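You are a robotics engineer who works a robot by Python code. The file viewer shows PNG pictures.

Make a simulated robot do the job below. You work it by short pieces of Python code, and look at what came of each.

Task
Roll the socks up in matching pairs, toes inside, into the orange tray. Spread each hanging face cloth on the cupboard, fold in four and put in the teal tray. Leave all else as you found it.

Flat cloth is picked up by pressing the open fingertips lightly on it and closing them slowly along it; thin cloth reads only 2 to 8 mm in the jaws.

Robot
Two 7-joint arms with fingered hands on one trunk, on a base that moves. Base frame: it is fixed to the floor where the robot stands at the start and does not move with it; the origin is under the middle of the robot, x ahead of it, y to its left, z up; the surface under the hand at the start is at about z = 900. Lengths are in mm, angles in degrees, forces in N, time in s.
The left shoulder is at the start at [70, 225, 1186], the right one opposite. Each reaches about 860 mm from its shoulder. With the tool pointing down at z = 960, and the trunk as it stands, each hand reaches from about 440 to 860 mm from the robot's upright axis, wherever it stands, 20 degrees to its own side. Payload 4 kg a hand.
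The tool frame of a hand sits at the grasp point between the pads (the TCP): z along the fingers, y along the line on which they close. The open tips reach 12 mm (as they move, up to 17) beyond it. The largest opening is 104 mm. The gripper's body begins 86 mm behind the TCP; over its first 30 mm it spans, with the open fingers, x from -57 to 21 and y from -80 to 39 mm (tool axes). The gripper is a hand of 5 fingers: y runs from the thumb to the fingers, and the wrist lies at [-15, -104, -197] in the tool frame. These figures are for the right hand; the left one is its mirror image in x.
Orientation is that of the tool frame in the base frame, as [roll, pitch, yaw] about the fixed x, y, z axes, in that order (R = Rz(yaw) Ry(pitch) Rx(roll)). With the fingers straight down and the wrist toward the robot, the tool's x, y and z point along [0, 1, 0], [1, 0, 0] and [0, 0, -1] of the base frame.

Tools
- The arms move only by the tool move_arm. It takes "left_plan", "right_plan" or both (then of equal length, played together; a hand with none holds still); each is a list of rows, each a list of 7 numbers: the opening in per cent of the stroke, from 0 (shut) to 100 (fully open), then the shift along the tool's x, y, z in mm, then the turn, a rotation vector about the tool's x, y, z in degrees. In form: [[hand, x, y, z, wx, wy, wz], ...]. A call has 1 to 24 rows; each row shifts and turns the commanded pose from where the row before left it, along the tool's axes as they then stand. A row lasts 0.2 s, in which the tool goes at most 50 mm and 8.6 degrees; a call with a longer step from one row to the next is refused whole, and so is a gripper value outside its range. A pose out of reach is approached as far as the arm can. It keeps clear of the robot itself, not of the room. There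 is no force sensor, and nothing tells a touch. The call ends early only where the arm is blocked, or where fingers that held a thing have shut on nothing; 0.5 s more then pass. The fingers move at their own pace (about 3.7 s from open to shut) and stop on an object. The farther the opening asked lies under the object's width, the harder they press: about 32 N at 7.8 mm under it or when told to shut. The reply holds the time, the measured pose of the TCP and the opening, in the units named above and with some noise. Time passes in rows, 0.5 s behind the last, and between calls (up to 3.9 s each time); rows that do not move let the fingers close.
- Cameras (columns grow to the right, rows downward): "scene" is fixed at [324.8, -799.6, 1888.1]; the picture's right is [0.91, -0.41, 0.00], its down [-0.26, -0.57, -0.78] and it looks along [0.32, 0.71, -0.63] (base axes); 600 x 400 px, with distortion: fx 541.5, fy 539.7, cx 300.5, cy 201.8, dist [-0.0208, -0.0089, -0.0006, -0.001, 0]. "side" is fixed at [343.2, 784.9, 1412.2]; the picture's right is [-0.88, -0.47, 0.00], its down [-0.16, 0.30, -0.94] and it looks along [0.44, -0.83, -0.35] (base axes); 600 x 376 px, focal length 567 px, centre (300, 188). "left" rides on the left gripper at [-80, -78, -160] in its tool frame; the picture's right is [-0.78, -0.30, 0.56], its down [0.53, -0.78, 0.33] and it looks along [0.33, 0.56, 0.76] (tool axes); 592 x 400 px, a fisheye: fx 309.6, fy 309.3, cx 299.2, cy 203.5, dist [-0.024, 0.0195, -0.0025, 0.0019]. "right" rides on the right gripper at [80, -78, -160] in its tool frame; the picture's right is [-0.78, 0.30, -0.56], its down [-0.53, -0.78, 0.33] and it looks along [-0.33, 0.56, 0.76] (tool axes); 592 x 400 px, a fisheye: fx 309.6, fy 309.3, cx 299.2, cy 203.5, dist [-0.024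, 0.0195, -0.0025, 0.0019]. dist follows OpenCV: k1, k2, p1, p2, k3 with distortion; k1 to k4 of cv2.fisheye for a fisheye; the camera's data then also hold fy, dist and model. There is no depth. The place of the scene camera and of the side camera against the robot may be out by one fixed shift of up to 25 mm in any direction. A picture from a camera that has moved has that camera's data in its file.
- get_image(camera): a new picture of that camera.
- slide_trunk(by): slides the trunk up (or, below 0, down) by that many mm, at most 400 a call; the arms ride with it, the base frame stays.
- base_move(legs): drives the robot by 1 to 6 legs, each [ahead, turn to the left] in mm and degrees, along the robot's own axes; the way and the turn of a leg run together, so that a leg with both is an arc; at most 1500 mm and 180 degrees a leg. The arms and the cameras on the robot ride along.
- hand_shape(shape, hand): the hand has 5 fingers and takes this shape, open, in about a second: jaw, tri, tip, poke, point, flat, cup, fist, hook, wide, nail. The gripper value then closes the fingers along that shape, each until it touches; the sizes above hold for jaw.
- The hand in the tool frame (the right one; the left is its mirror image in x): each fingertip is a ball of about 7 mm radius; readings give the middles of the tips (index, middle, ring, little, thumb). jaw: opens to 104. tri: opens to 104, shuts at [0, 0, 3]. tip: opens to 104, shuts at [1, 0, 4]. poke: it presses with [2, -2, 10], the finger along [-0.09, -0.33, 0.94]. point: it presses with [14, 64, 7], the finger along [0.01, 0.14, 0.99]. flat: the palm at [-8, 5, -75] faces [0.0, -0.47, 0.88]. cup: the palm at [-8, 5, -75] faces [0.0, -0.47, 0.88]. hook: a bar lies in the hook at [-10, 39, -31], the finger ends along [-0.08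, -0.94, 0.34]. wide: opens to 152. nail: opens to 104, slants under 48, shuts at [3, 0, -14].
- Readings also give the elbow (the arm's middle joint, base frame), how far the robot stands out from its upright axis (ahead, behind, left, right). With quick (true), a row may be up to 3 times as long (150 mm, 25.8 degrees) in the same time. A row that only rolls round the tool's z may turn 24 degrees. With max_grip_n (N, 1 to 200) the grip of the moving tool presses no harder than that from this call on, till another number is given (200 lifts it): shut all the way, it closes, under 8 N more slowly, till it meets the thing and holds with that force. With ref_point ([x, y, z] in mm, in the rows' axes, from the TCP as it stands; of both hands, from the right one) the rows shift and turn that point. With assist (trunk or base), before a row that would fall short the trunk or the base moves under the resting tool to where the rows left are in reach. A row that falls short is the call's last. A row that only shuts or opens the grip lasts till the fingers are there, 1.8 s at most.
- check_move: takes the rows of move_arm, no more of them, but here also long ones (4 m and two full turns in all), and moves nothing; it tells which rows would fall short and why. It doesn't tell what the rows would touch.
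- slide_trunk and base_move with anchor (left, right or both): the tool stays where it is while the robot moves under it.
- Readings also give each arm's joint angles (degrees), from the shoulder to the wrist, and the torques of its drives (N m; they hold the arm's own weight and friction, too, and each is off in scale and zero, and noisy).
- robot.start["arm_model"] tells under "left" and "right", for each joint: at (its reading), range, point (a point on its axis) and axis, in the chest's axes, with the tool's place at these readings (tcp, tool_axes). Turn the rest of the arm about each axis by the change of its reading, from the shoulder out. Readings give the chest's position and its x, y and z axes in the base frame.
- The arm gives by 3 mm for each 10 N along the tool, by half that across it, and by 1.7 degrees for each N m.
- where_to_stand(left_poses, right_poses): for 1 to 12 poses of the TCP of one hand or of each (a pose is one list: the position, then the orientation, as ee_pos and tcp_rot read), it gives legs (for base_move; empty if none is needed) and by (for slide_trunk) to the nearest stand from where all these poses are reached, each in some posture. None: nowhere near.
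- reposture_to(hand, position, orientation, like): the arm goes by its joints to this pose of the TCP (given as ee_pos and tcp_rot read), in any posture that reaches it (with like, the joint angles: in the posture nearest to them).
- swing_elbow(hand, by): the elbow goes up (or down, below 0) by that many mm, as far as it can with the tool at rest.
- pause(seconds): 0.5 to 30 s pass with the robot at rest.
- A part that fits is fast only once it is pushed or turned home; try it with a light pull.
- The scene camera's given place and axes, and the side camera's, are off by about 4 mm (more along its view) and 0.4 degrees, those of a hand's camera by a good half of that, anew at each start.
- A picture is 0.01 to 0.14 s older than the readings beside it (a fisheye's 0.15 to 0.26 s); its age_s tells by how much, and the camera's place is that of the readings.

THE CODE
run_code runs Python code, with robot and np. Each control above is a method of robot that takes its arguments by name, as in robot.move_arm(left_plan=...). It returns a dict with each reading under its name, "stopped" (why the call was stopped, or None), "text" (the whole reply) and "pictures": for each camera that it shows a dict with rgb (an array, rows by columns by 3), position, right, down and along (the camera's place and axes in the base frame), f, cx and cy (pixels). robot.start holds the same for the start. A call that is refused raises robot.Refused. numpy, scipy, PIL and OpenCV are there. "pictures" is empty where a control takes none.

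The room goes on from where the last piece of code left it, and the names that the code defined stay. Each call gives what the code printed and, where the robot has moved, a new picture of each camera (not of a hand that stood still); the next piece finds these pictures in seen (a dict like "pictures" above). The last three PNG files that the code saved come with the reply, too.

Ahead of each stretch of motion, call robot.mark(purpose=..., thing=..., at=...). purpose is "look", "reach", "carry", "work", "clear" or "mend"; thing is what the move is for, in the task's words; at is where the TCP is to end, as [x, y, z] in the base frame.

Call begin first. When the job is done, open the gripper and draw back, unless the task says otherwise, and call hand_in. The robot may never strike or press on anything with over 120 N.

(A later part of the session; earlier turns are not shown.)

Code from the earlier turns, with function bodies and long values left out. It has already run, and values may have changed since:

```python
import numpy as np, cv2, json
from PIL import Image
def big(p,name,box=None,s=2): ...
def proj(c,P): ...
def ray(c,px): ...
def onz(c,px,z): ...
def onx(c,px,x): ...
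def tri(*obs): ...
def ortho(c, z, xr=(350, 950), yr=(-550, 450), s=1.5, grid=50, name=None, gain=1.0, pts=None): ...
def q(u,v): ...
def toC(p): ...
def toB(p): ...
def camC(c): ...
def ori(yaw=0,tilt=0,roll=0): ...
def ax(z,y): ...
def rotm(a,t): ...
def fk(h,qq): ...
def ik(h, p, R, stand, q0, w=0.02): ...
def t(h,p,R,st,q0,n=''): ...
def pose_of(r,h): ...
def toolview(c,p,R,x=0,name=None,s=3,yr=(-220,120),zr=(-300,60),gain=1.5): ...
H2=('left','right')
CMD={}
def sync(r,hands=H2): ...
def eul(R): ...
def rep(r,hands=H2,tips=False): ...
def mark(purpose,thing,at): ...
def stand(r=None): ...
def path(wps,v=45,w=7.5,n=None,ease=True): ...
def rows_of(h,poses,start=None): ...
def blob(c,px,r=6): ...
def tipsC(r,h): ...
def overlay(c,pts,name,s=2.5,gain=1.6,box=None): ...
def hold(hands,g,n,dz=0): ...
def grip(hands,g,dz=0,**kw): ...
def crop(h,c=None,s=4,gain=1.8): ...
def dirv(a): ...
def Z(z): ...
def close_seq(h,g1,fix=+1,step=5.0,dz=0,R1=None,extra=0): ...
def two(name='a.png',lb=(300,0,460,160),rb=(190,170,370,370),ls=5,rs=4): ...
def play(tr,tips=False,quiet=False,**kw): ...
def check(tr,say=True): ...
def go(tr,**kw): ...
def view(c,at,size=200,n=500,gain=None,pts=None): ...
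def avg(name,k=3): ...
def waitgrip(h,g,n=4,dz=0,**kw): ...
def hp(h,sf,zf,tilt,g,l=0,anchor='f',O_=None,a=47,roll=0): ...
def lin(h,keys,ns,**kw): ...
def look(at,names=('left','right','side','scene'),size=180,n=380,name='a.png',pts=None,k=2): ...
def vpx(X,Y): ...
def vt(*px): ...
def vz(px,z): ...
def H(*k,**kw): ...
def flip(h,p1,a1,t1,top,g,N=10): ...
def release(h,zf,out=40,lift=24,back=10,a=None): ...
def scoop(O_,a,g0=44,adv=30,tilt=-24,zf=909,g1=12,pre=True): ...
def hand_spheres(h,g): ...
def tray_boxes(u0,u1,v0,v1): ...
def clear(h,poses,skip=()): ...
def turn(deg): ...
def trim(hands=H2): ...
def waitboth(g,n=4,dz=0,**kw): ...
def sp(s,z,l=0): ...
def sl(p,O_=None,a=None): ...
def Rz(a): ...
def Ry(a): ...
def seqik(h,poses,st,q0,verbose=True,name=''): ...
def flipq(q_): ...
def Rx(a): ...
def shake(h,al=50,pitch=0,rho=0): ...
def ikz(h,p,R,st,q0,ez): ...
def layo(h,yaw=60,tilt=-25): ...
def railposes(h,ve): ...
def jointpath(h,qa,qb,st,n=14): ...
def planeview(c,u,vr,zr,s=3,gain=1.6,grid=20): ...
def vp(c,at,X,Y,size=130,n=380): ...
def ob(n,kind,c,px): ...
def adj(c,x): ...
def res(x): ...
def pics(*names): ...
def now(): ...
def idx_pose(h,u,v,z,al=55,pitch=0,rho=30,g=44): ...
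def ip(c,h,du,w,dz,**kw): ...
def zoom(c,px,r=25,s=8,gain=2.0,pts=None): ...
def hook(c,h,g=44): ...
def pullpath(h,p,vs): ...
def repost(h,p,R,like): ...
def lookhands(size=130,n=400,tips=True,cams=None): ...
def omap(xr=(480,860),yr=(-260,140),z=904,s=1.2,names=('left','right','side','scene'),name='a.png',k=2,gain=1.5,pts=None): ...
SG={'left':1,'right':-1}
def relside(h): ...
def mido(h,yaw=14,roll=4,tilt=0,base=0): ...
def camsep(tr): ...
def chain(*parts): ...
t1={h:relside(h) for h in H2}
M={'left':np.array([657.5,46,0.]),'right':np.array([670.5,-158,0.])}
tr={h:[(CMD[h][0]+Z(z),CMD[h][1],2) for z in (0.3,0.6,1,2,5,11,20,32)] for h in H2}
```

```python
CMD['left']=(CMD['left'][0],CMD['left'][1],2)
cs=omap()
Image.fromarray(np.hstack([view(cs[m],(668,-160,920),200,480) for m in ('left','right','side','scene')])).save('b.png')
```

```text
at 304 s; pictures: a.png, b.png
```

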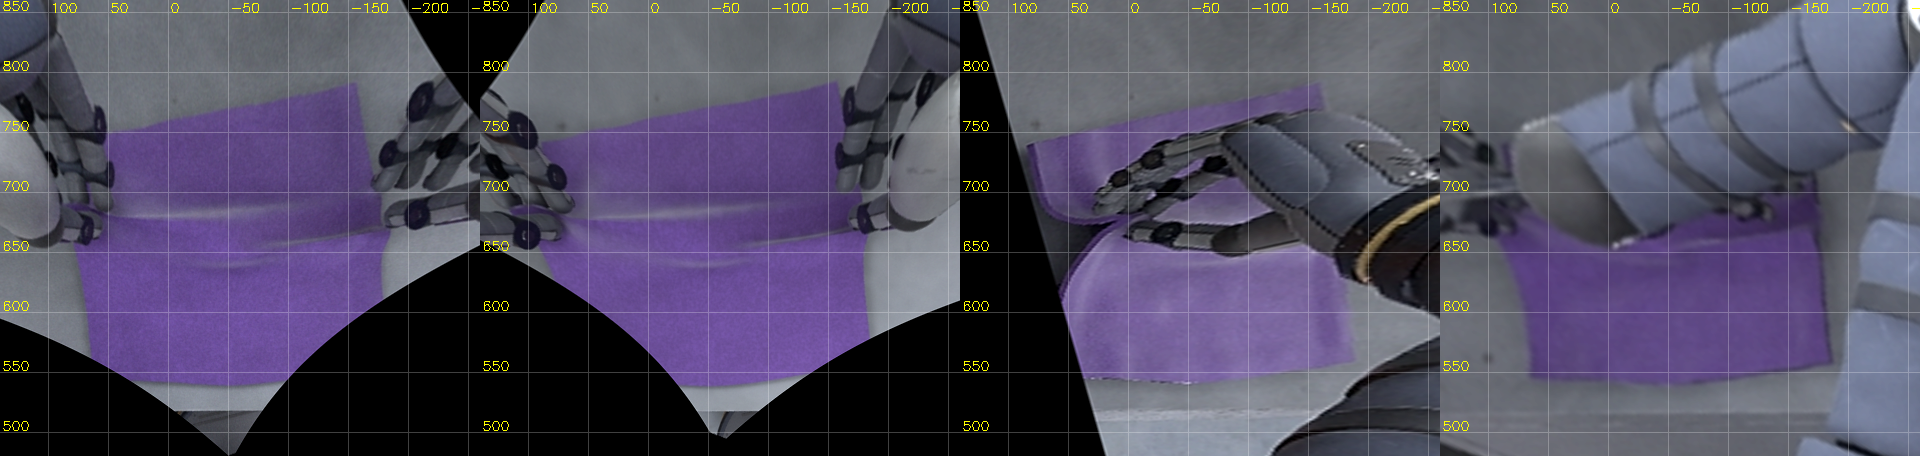

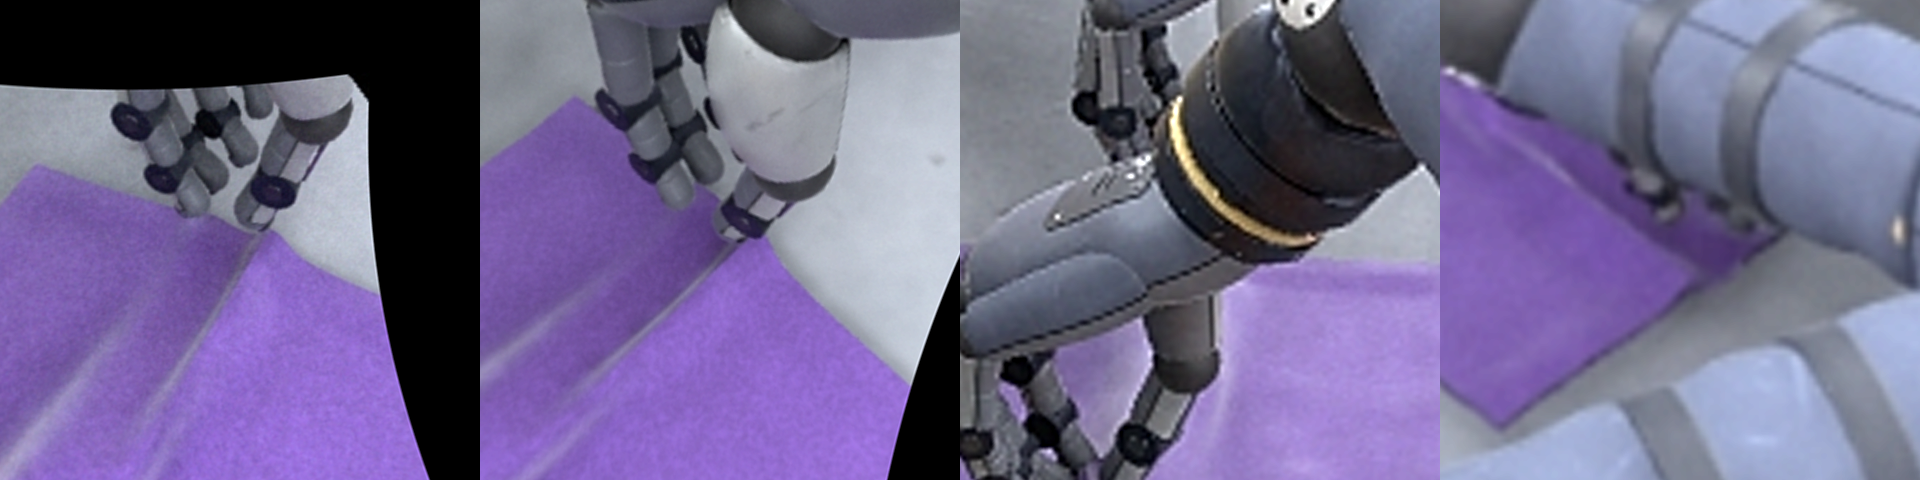

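```python
h='right';M['right']=np.array([672.5,-150,0.])
mark('mend','purple face cloth',M[h]+Z(914.5))
R=mido(h,8,2);p0=CMD[h][0]
t=[(p0+(M[h]+Z(940)-p0)*i/3,R,64) for i in (1,2,3)]+[(M[h]+Z(z),R,64) for z in (939,938,937,936,934,930,924,918,914.5)]
r=go({h:t},max_grip_n=8,tips=True)
t=close_seq(h,2,0,step=5.3)
t+=[(t[-1][0]+Z(.3*i),R,2) for i in range(1,5)]
r=play({h:t},tips=True,max_grip_n=8)
cs=lookhands(size=160,tips=False)
```

```text
t 307.1 stopped None
right [ 673.  -149.6  915.3] d [0.5 0.4 0.8] ypr [8.3 0.2 2. ] dR 0.4 grip 65.9 q [94, 32, -109, 118, 47, -77, 103] elb [607.0, -482.0, 1201.0]
   tips [[5.9, 39.1, 3.5], [-11.1, 38.8, 4.1], [-27.9, 39.0, -0.9], [-42.4, 41.9, -11.4], [-0.7, -40.2, 2.3]] tq [14.49, 0.05, 5.93, 0.38, -0.69, -0.17, 0.01]
t 311.0 stopped None
right [ 672.7 -150.   915.8] d [ 0.2 -0.   0.1] ypr [8.2 0.1 1.9] dR 0.2 grip 16.3 q [94, 32, -109, 118, 47, -77, 103] elb [607.0, -483.0, 1201.0]
   tips [[5.8, 13.3, 2.8], [-11.1, 13.3, 2.7], [-27.7, 9.8, 0.1], [-42.6, 11.7, -12.1], [1.7, -11.6, 1.8]] tq [14.54, 0.81, 6.06, 0.18, -0.78, -0.17, -0.04]
at 311 s; pictures: scene, right, side, a.png
```

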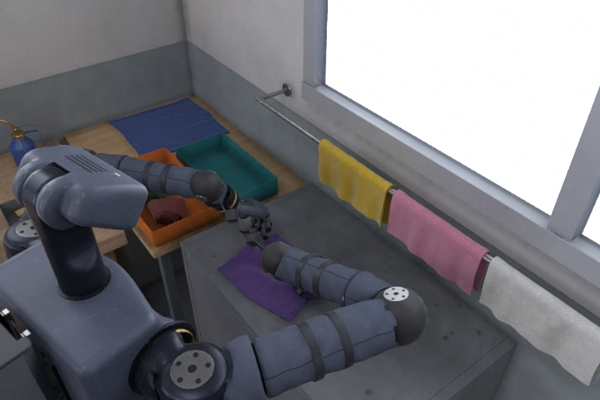

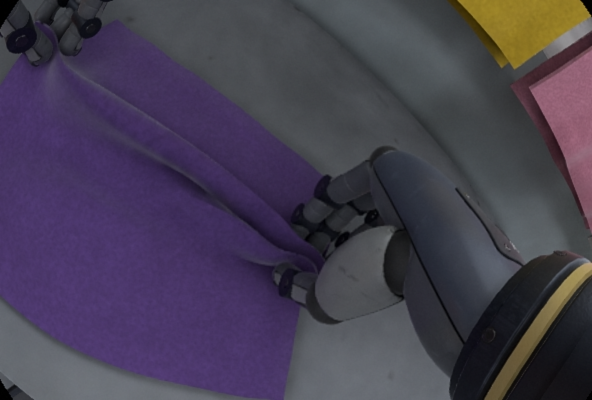

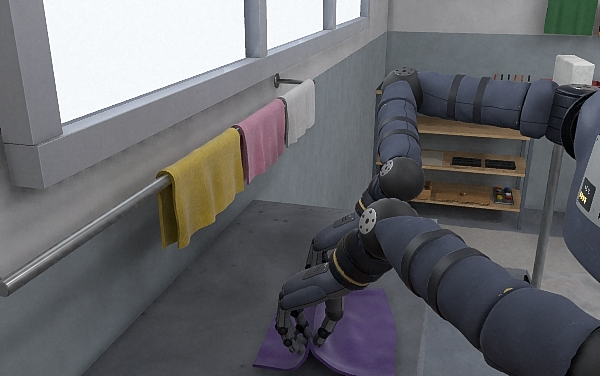

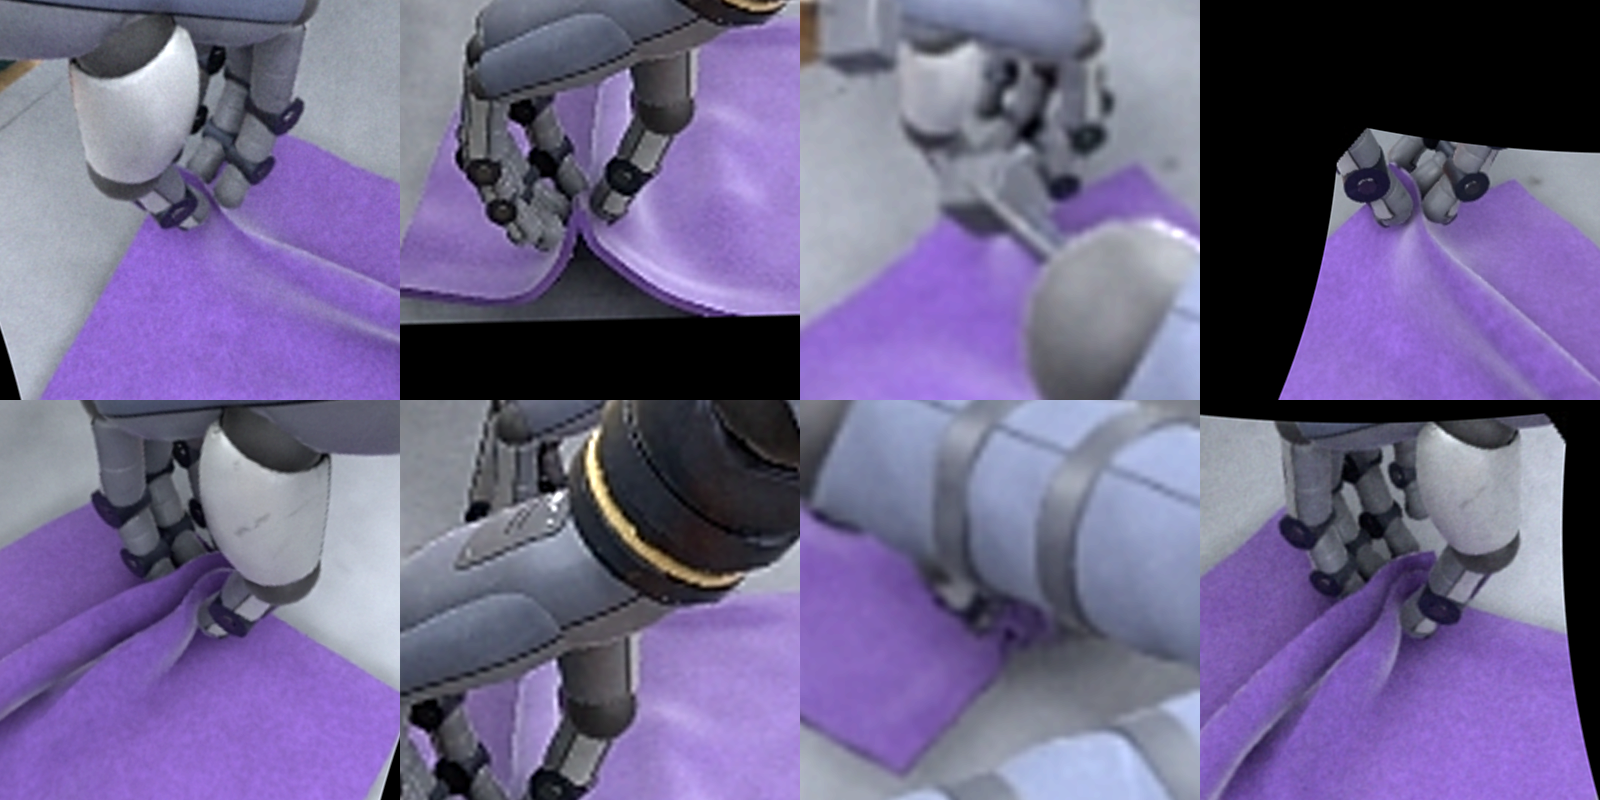

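```python
mark('work','purple face cloth',(670,46,1040))
Rl,Rr=mido('left',8,2),mido('right',8,2)
tr=path({'left':[((657,46,947.5),Rl,2),((658,46,955),Rl,2),((672,45,1040),Rl,2)],'right':[((672.5,-150,922),Rr,2),((672.5,-153,950),Rr,2),((674,-155,1040),Rr,2)]},v=[3,12,18])
r=go(tr,tips=True)
cs,row=look((672,-55,985),size=330,n=480)
```

```text
t 313.7 stopped None
left [ 672.    44.3 1040.4] d [-0.  -0.7  0.4] ypr [-7.9 -0.  -2.2] dR 0.2 grip 10.4 q [89, 45, -80, 110, 68, -71, 47] elb [367.0, 309.0, 1186.0]
   tips [[-6.7, 11.2, 3.1], [11.4, 11.5, 3.0], [26.4, 6.9, 0.0], [41.9, 10.0, -12.4], [-1.0, -7.3, 0.9]] tq [14.23, 0.01, 6.8, -1.55, -0.62, 0.56, -0.23]
right [ 674.3 -155.1 1040.4] d [ 0.3 -0.1  0.4] ypr [8.2 0.1 2. ] dR 0.2 grip 13.3 q [108, 35, -100, 120, 65, -82, 94] elb [591.0, -500.0, 1270.0]
   tips [[5.3, 12.5, 2.5], [-11.2, 12.5, 3.1], [-28.5, 8.9, -0.1], [-42.7, 9.8, -12.0], [2.0, -10.6, 1.4]] tq [13.86, 0.0, 6.18, -1.44, -0.92, -0.07, -0.02]
at 315 s; pictures: scene, right, left, side, a.png
```

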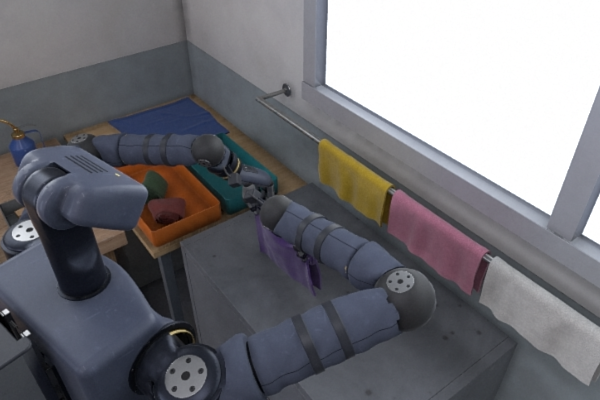

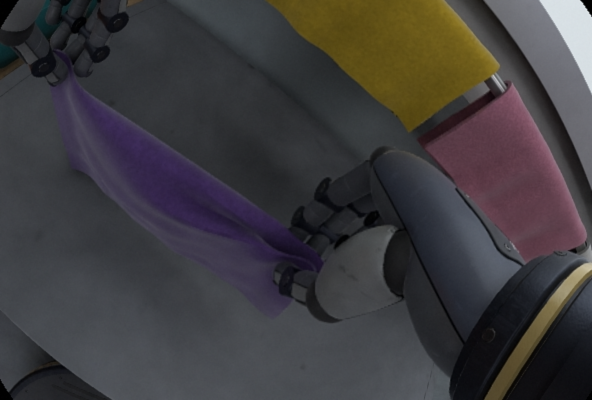

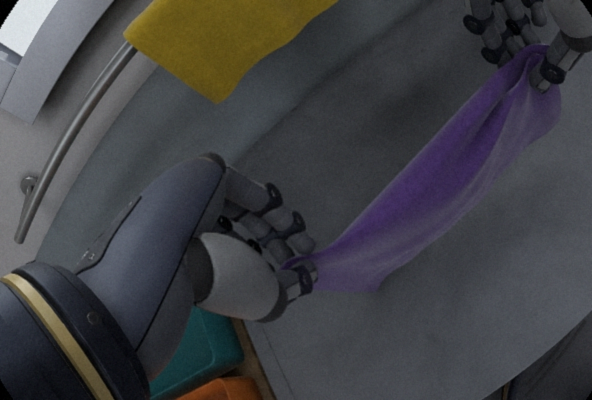

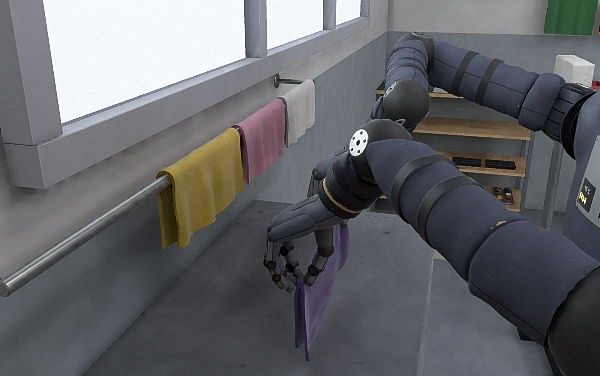

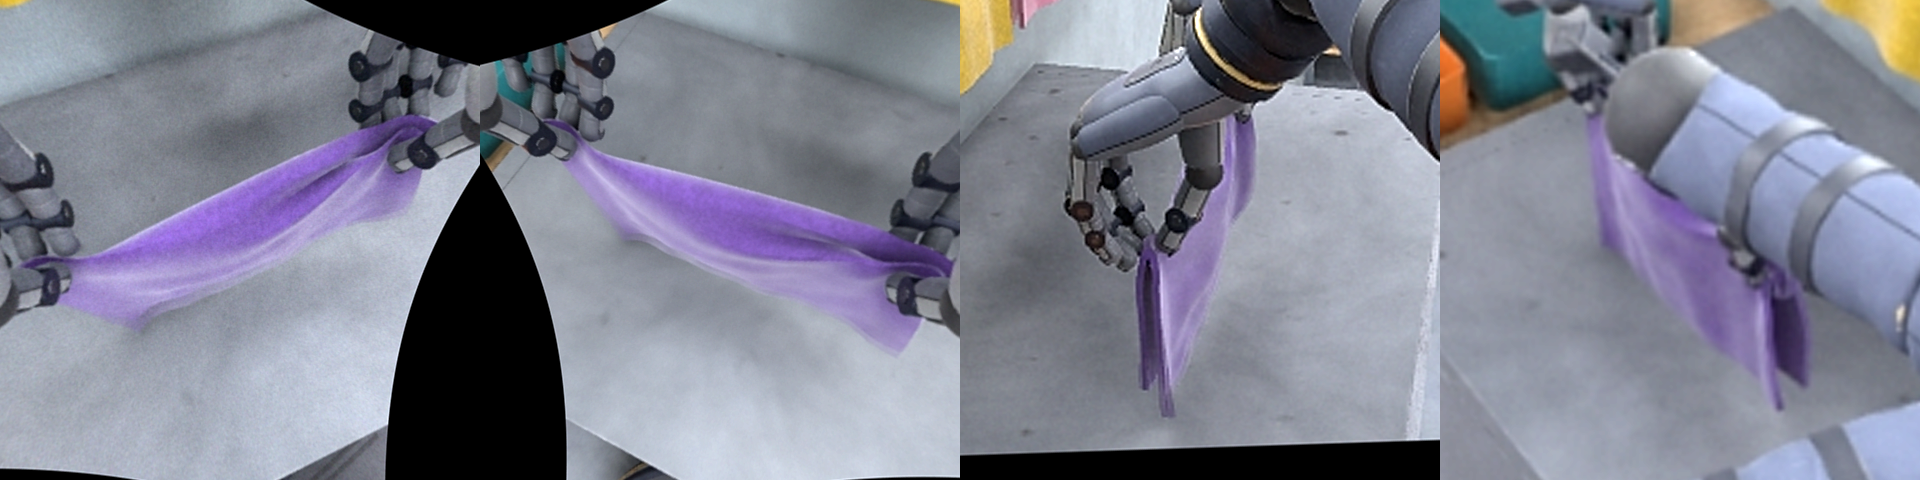

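```python
cs={m:avg(m,3) for m in ('left','right','side','scene')}
def onv(c,px,v):
    o,d=ray(c,px);return (o+d*(v-o[1])/d[1]).round(1)
def vplane(c,v,ur,zr,s=3,gain=1.8,grid=20):
    W=int((ur[1]-ur[0])*s);Hh=int((zr[1]-zr[0])*s)
    U,Zz=np.meshgrid(ur[1]-(np.arange(W)+.5)/s,zr[1]-(np.arange(Hh)+.5)/s)
    uv=proj(c,np.stack([U.ravel(),np.full(U.size,v),Zz.ravel()],1)).astype(np.float32)
    im=np.clip(cv2.remap(c['rgb'],uv[:,0].reshape(Hh,W),uv[:,1].reshape(Hh,W),cv2.INTER_CUBIC)*float(gain),0,255).astype(np.uint8);ov=im.copy()
    us=range(int(np.ceil(ur[0]/grid)*grid),int(ur[1]),grid);zs=range(int(np.ceil(zr[0]/grid)*grid),int(zr[1]),grid)
    for u in us: cv2.line(ov,(int((ur[1]-u)*s),0),(int((ur[1]-u)*s),Hh),(255,255,255),1)
    for z in zs: cv2.line(ov,(0,int((zr[1]-z)*s)),(W,int((zr[1]-z)*s)),(255,255,255),1)
    im=cv2.addWeighted(ov,.2,im,.8,0)
    for u in us: cv2.putText(im,str(u),(int((ur[1]-u)*s)+1,11),0,.38,(255,255,0),1)
    for z in zs: cv2.putText(im,str(z),(1,int((zr[1]-z)*s)-2),0,.38,(255,255,0),1)
    return im
Image.fromarray(np.hstack([vplane(cs['side'],66,(610,740),(890,1060),3.5),vplane(cs['scene'],-177,(610,740),(890,1060),3.5),planeview(cs['right'],665,(-200,90),(890,1060),3.5)])).save('a.png')
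```

```text
at 317 s; pictures: a.png
```

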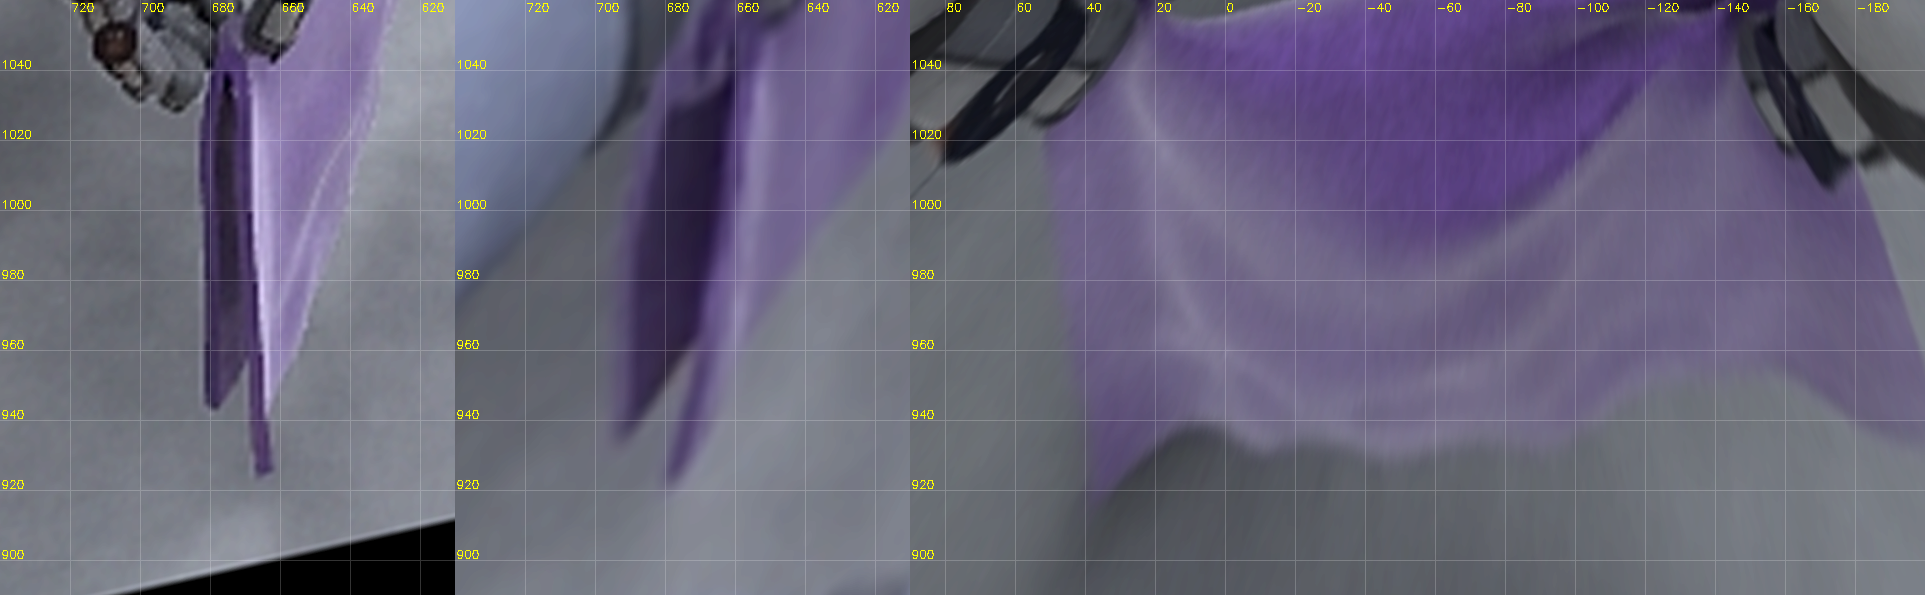

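```python
VV={'left':45,'right':-157}
mark('work','purple face cloth',(632,45,922))
tr=path({h:[((725,VV[h],1034),mido(h,8,2,0),2),((727,VV[h],1016),mido(h,8,2,0),2),((678,VV[h],965),mido(h,8,2,6),2),((642,VV[h],929),mido(h,8,2,10),2),((630,VV[h],922),mido(h,8,2,12),2)] for h in H2},v=[16,10,18,16,8])
print(camsep(tr))
r=go(tr,tips=True)
cs=omap(xr=(540,820),yr=(-230,120),z=908,s=1.21*1.9)
Image.fromarray(np.hstack([vplane(cs['side'],66,(590,770),(890,990),4),vplane(cs['scene'],-177,(590,770),(890,990),4)])).save('b.png')
```

```text
(75, 0)
t 320.0 stopped None
left [629.5  45.2 922.1] d [-0.5  0.2  0.1] ypr [-7.7 11.9 -2.2] dR 0.3 grip 10.4 q [70, 55, -86, 125, 32, -56, 64] elb [305.0, 335.0, 1117.0]
   tips [[-6.7, 11.2, 3.1], [11.4, 11.5, 3.0], [26.4, 6.9, 0.0], [41.9, 10.0, -12.4], [-1.0, -7.3, 0.9]] tq [11.53, 1.56, 6.45, 0.41, -0.62, 0.39, -0.25]
right [ 630.5 -156.6  922.2] d [0.5 0.4 0.2] ypr [ 8. 12.  2.] dR 0.0 grip 13.3 q [93, 29, -113, 131, 31, -91, 117] elb [610.0, -467.0, 1193.0]
   tips [[4.8, 12.7, 3.5], [-11.2, 12.5, 3.1], [-28.5, 8.9, -0.1], [-42.7, 9.8, -12.0], [2.0, -10.6, 1.4]] tq [13.24, 0.1, 5.11, 0.86, -0.86, -0.59, -0.05]
at 320 s; pictures: scene, right, left, side, a.png, b.png
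```

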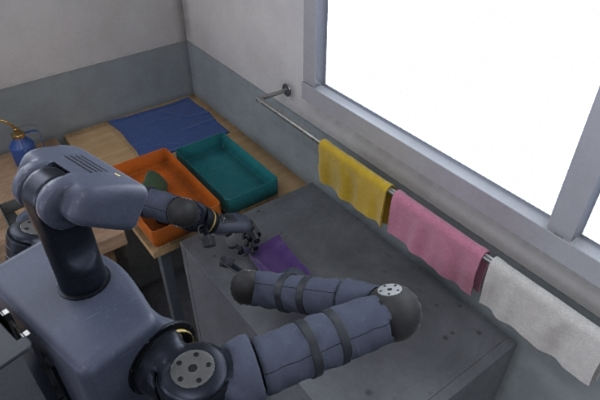

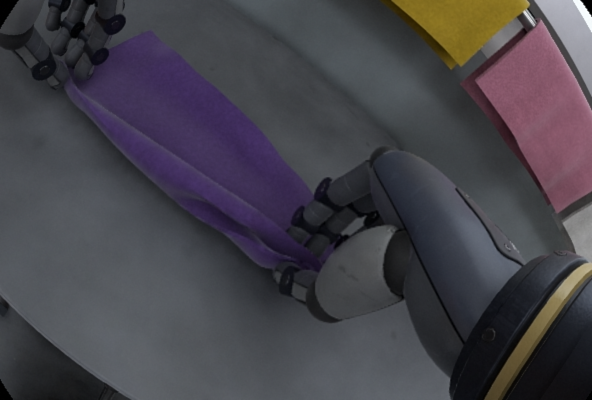

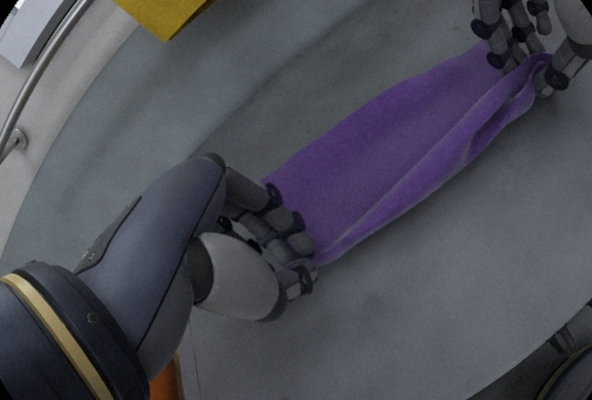

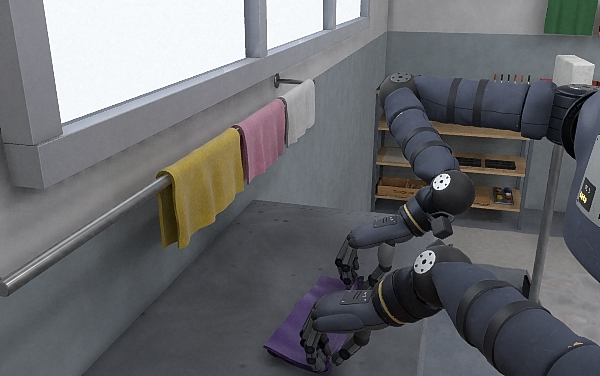

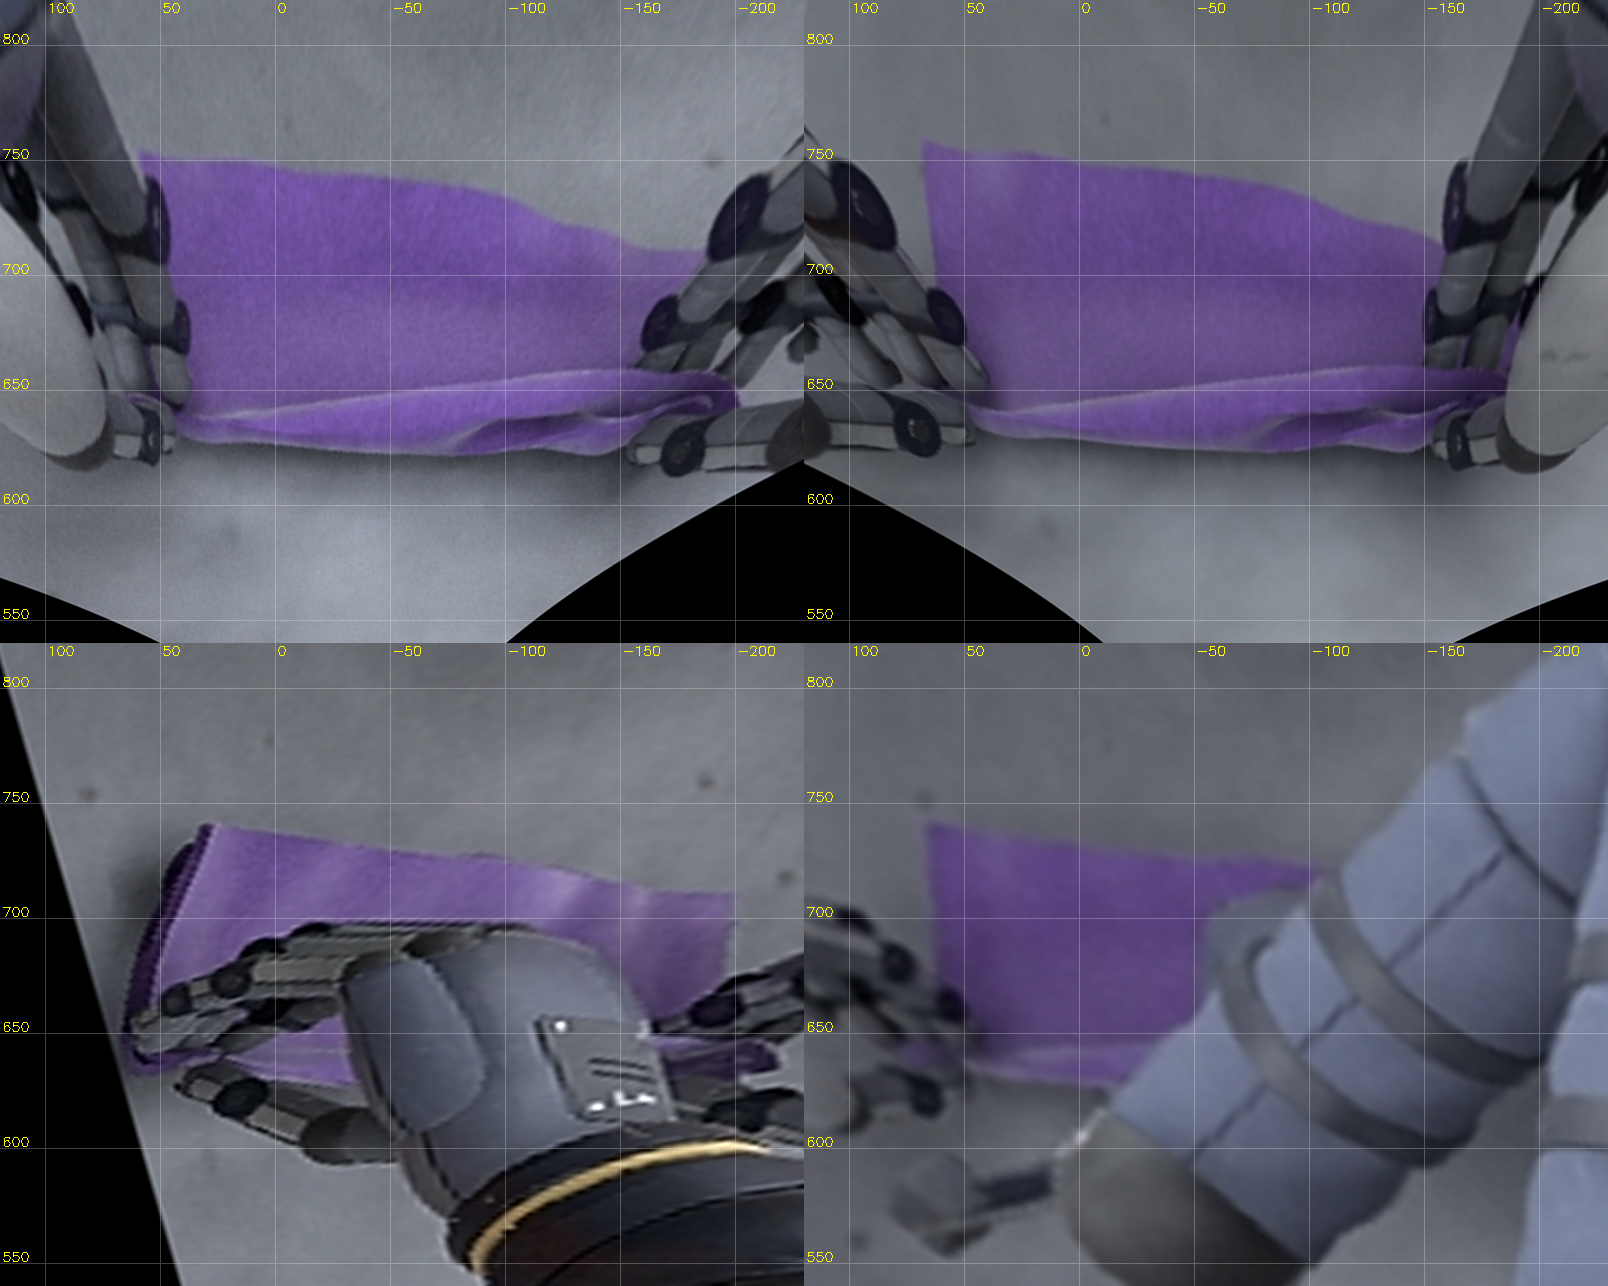

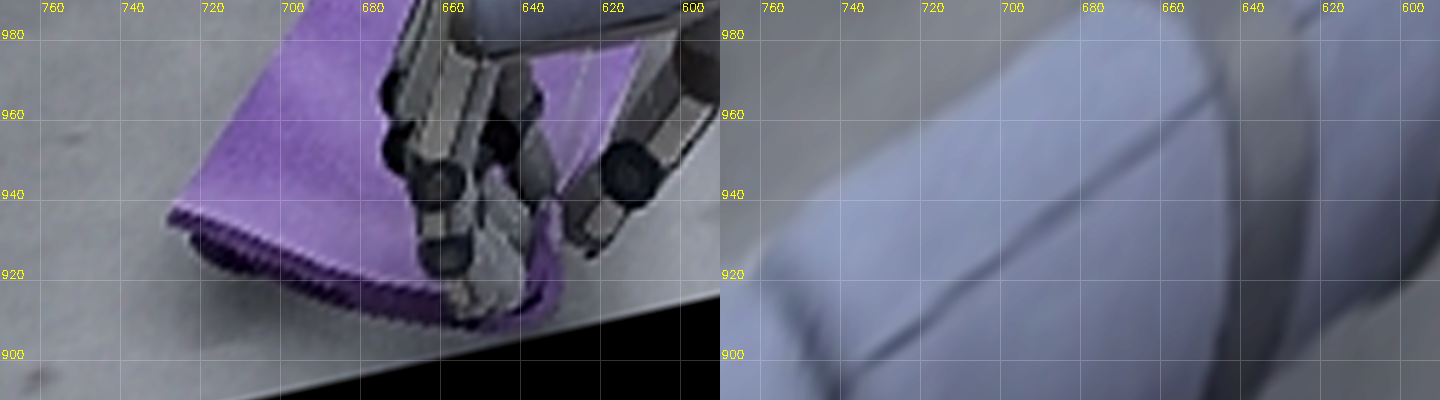

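```python
def relfold(h,g1=40,up=45):
    p,R,g=CMD[h];e=eul(R);f=p+R@np.array([0,12,3.5]);out=[]
    for gg,du,dz,t in [(14,0,0,e[1]-2),(20,0,0,e[1]-6),(26,0,0,3),(32,0,1,0),(38,0,4,0),(g1,2,14,0),(g1,4,30,0),(g1,5,up,0)]:
        Ri=ori(e[0],t,e[2]);out.append((f+np.array([du,0,dz])-Ri@np.array([0,gg/2+7,3.5]),Ri,gg))
    return out
tr={h:relfold(h) for h in H2};print([a[0].round(1).tolist() for a in tr['left']],{h:clear(h,tr[h]) for h in H2})
mark('clear','purple face cloth',tr['left'][-1][0])
r=go(tr)
cs=omap(xr=(540,820),yr=(-230,120),z=908,s=1.21*1.9)
Image.fromarray(np.hstack([vplane(cs['side'],66,(590,770),(890,990),4),vplane(cs['scene'],-177,(590,770),(890,990),4)])).save('b.png')
```

```text
[[628.1, 45.3, 922.1], [625.2, 45.7, 922.8], [622.4, 46.1, 923.5], [619.6, 46.5, 925.6], [616.6, 46.9, 928.6], [617.6, 47.0, 938.6], [619.6, 47.0, 954.6], [620.6, 47.0, 969.6]] {'left': {'cup': (8.0, 0, 20)}, 'right': {'cup': (8.0, 0, 20)}}
t 322.1 stopped None
left [620.1  47.1 970. ] d [-0.5  0.1  0.4] ypr [-7.8  0.1 -2. ] dR 0.2 grip 38.9 q [82, 52, -84, 122, 57, -67, 55] elb [331.0, 329.0, 1156.0]
right [ 620.7 -159.1  969.5] d [ 0.1 -0.1 -0.1] ypr [8.1 0.  1.9] dR 0.1 grip 39.2 q [100, 33, -104, 129, 54, -86, 107] elb [603.0, -488.0, 1230.0]
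at 322 s; pictures: scene, right, left, side, a.png, b.png
```

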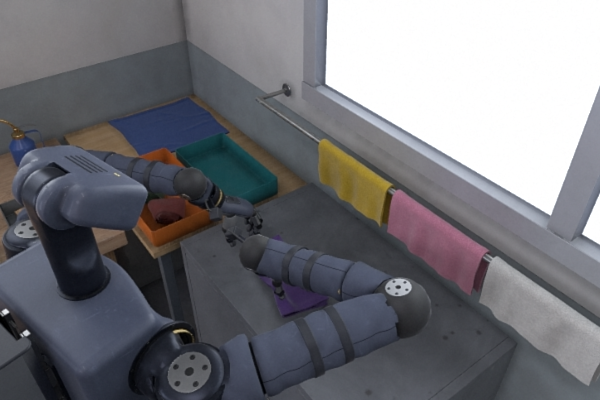

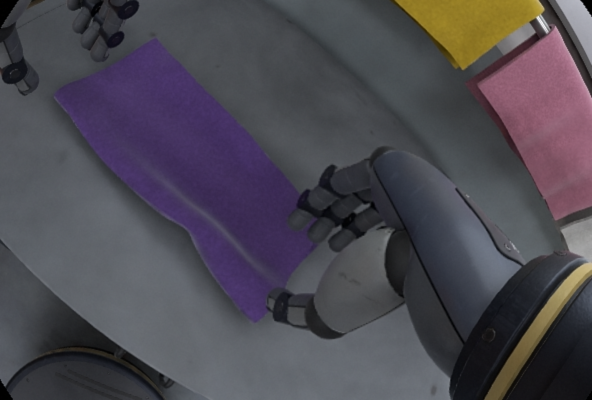

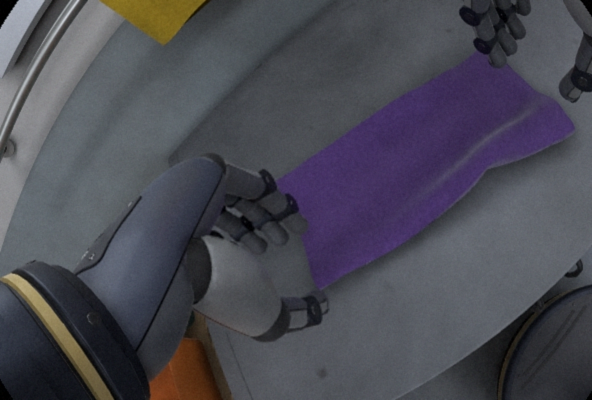

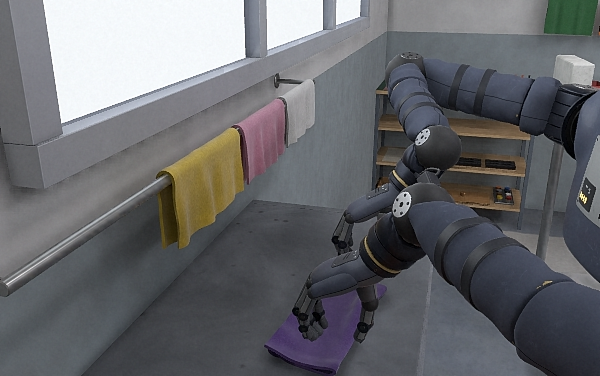

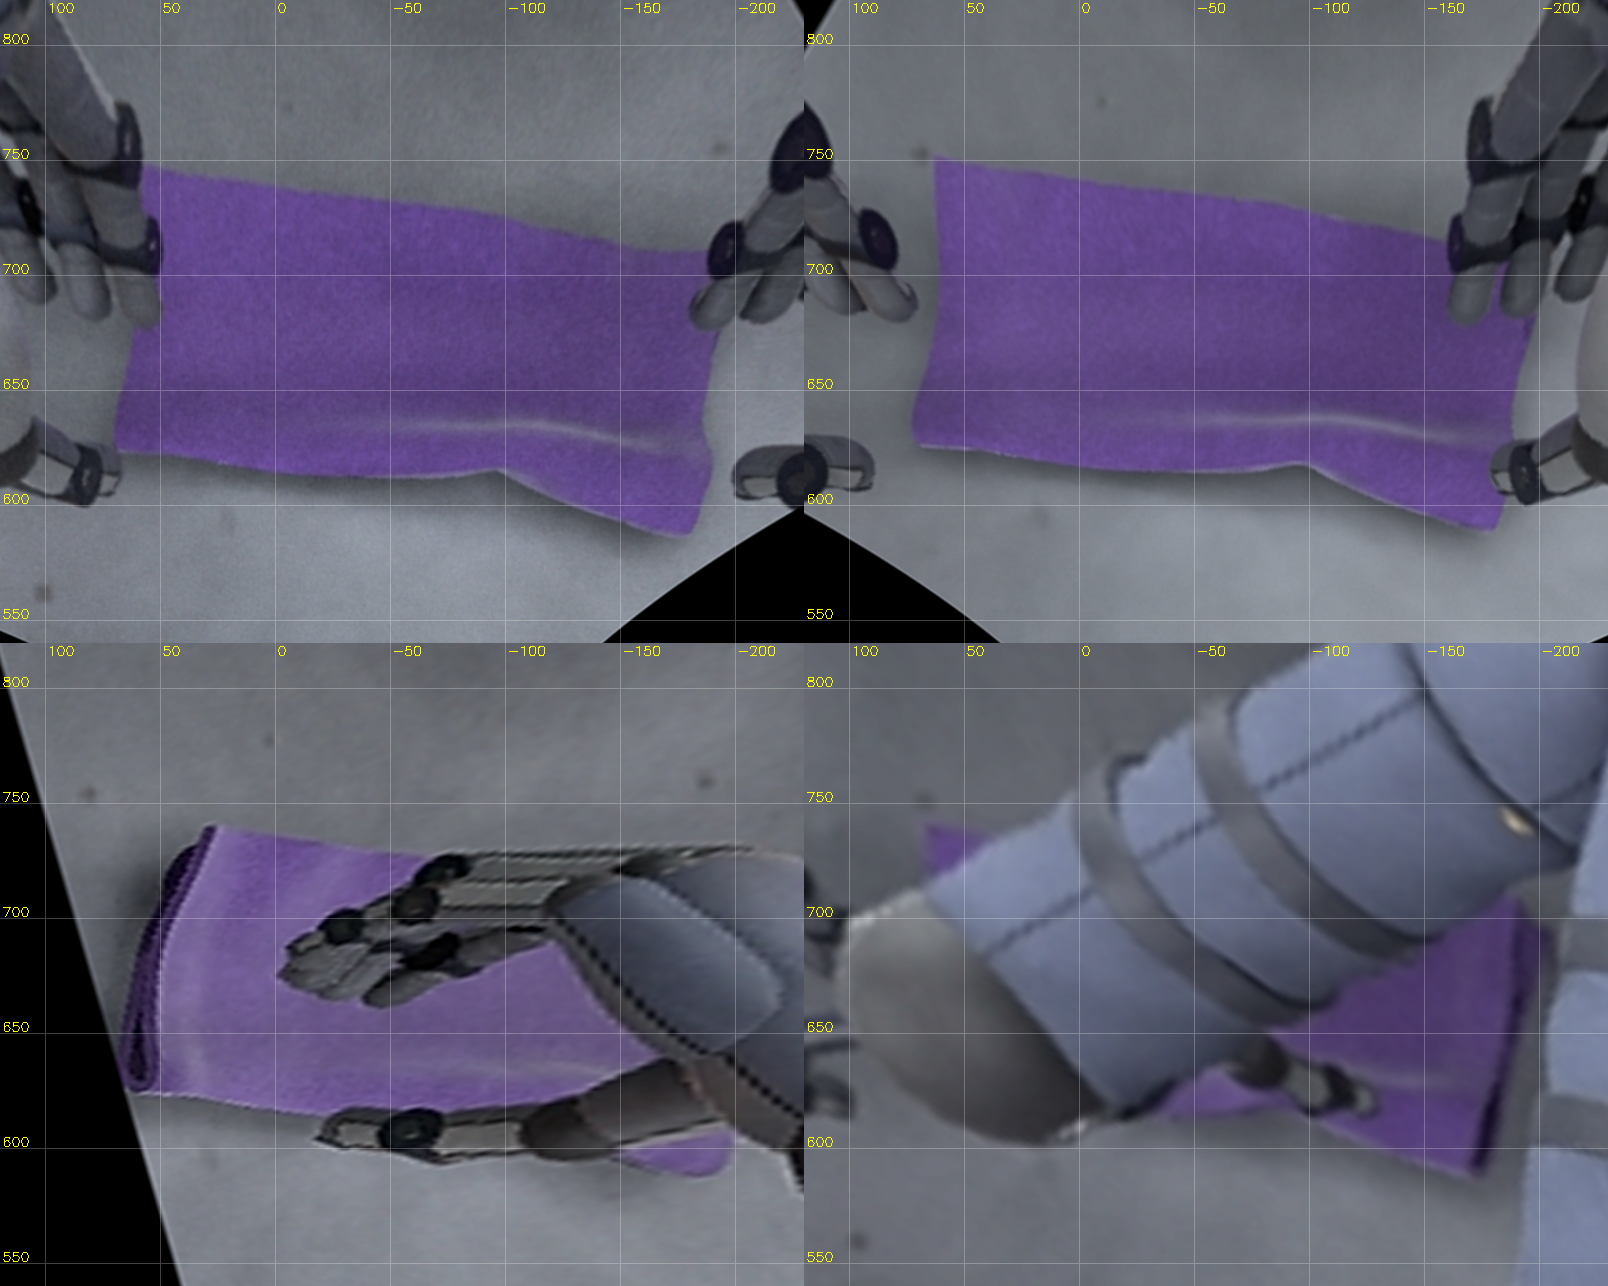

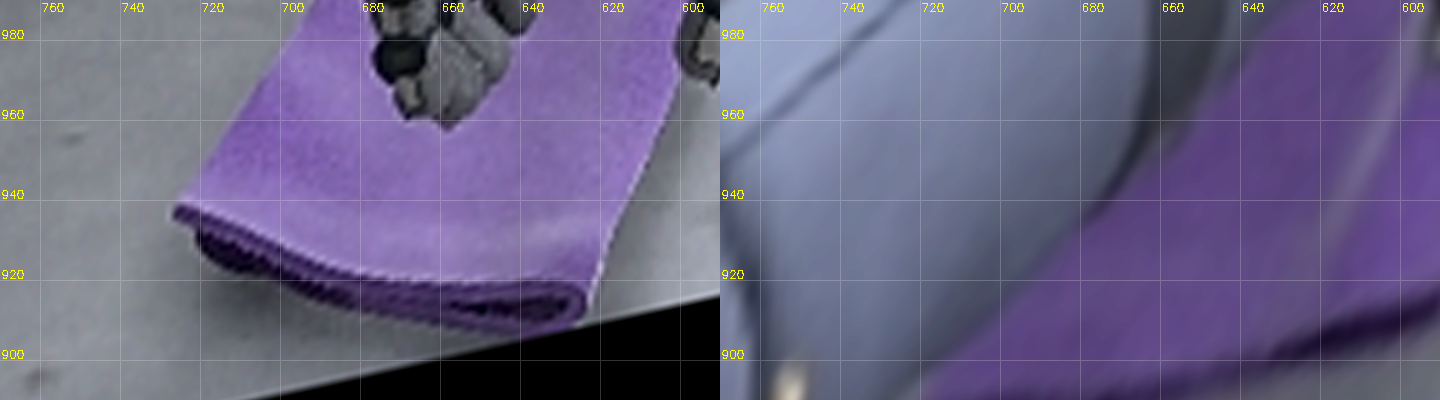

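```python
def o2px(c,u,v,z): return proj(c,[(u,v,z)])[0]
print('FL top',tri((cs['right'],o2px(cs['right'],751,63,908)),(cs['side'],o2px(cs['side'],740,26,908)),(cs['scene'],o2px(cs['scene'],741,68,908))))
print('NR',tri((cs['right'],o2px(cs['right'],589,-180,908)),(cs['left'],o2px(cs['left'],587,-180,908)),(cs['side'],o2px(cs['side'],589,-190,908))))
print('NL',tri((cs['right'],o2px(cs['right'],626,70,908)),(cs['side'],o2px(cs['side'],624,60,908))))
cs2={m:avg(m,4) for m in ('side','scene')}
Image.fromarray(np.hstack([view(cs2['side'],(690,20,910),220,900),view(cs2['scene'],(660,-160,910),220,900)])).save('a.png')
```

```text
FL top (array([731. ,  49.9, 926.9]), [1.6, 0.4, 1.5])
NR (array([ 586.8, -176.6,  914.9]), [0.8, 1.8, 1.0])
NL (array([623.3,  66.1, 913.1]), [0.6, 0.6])
at 322 s; pictures: a.png
```

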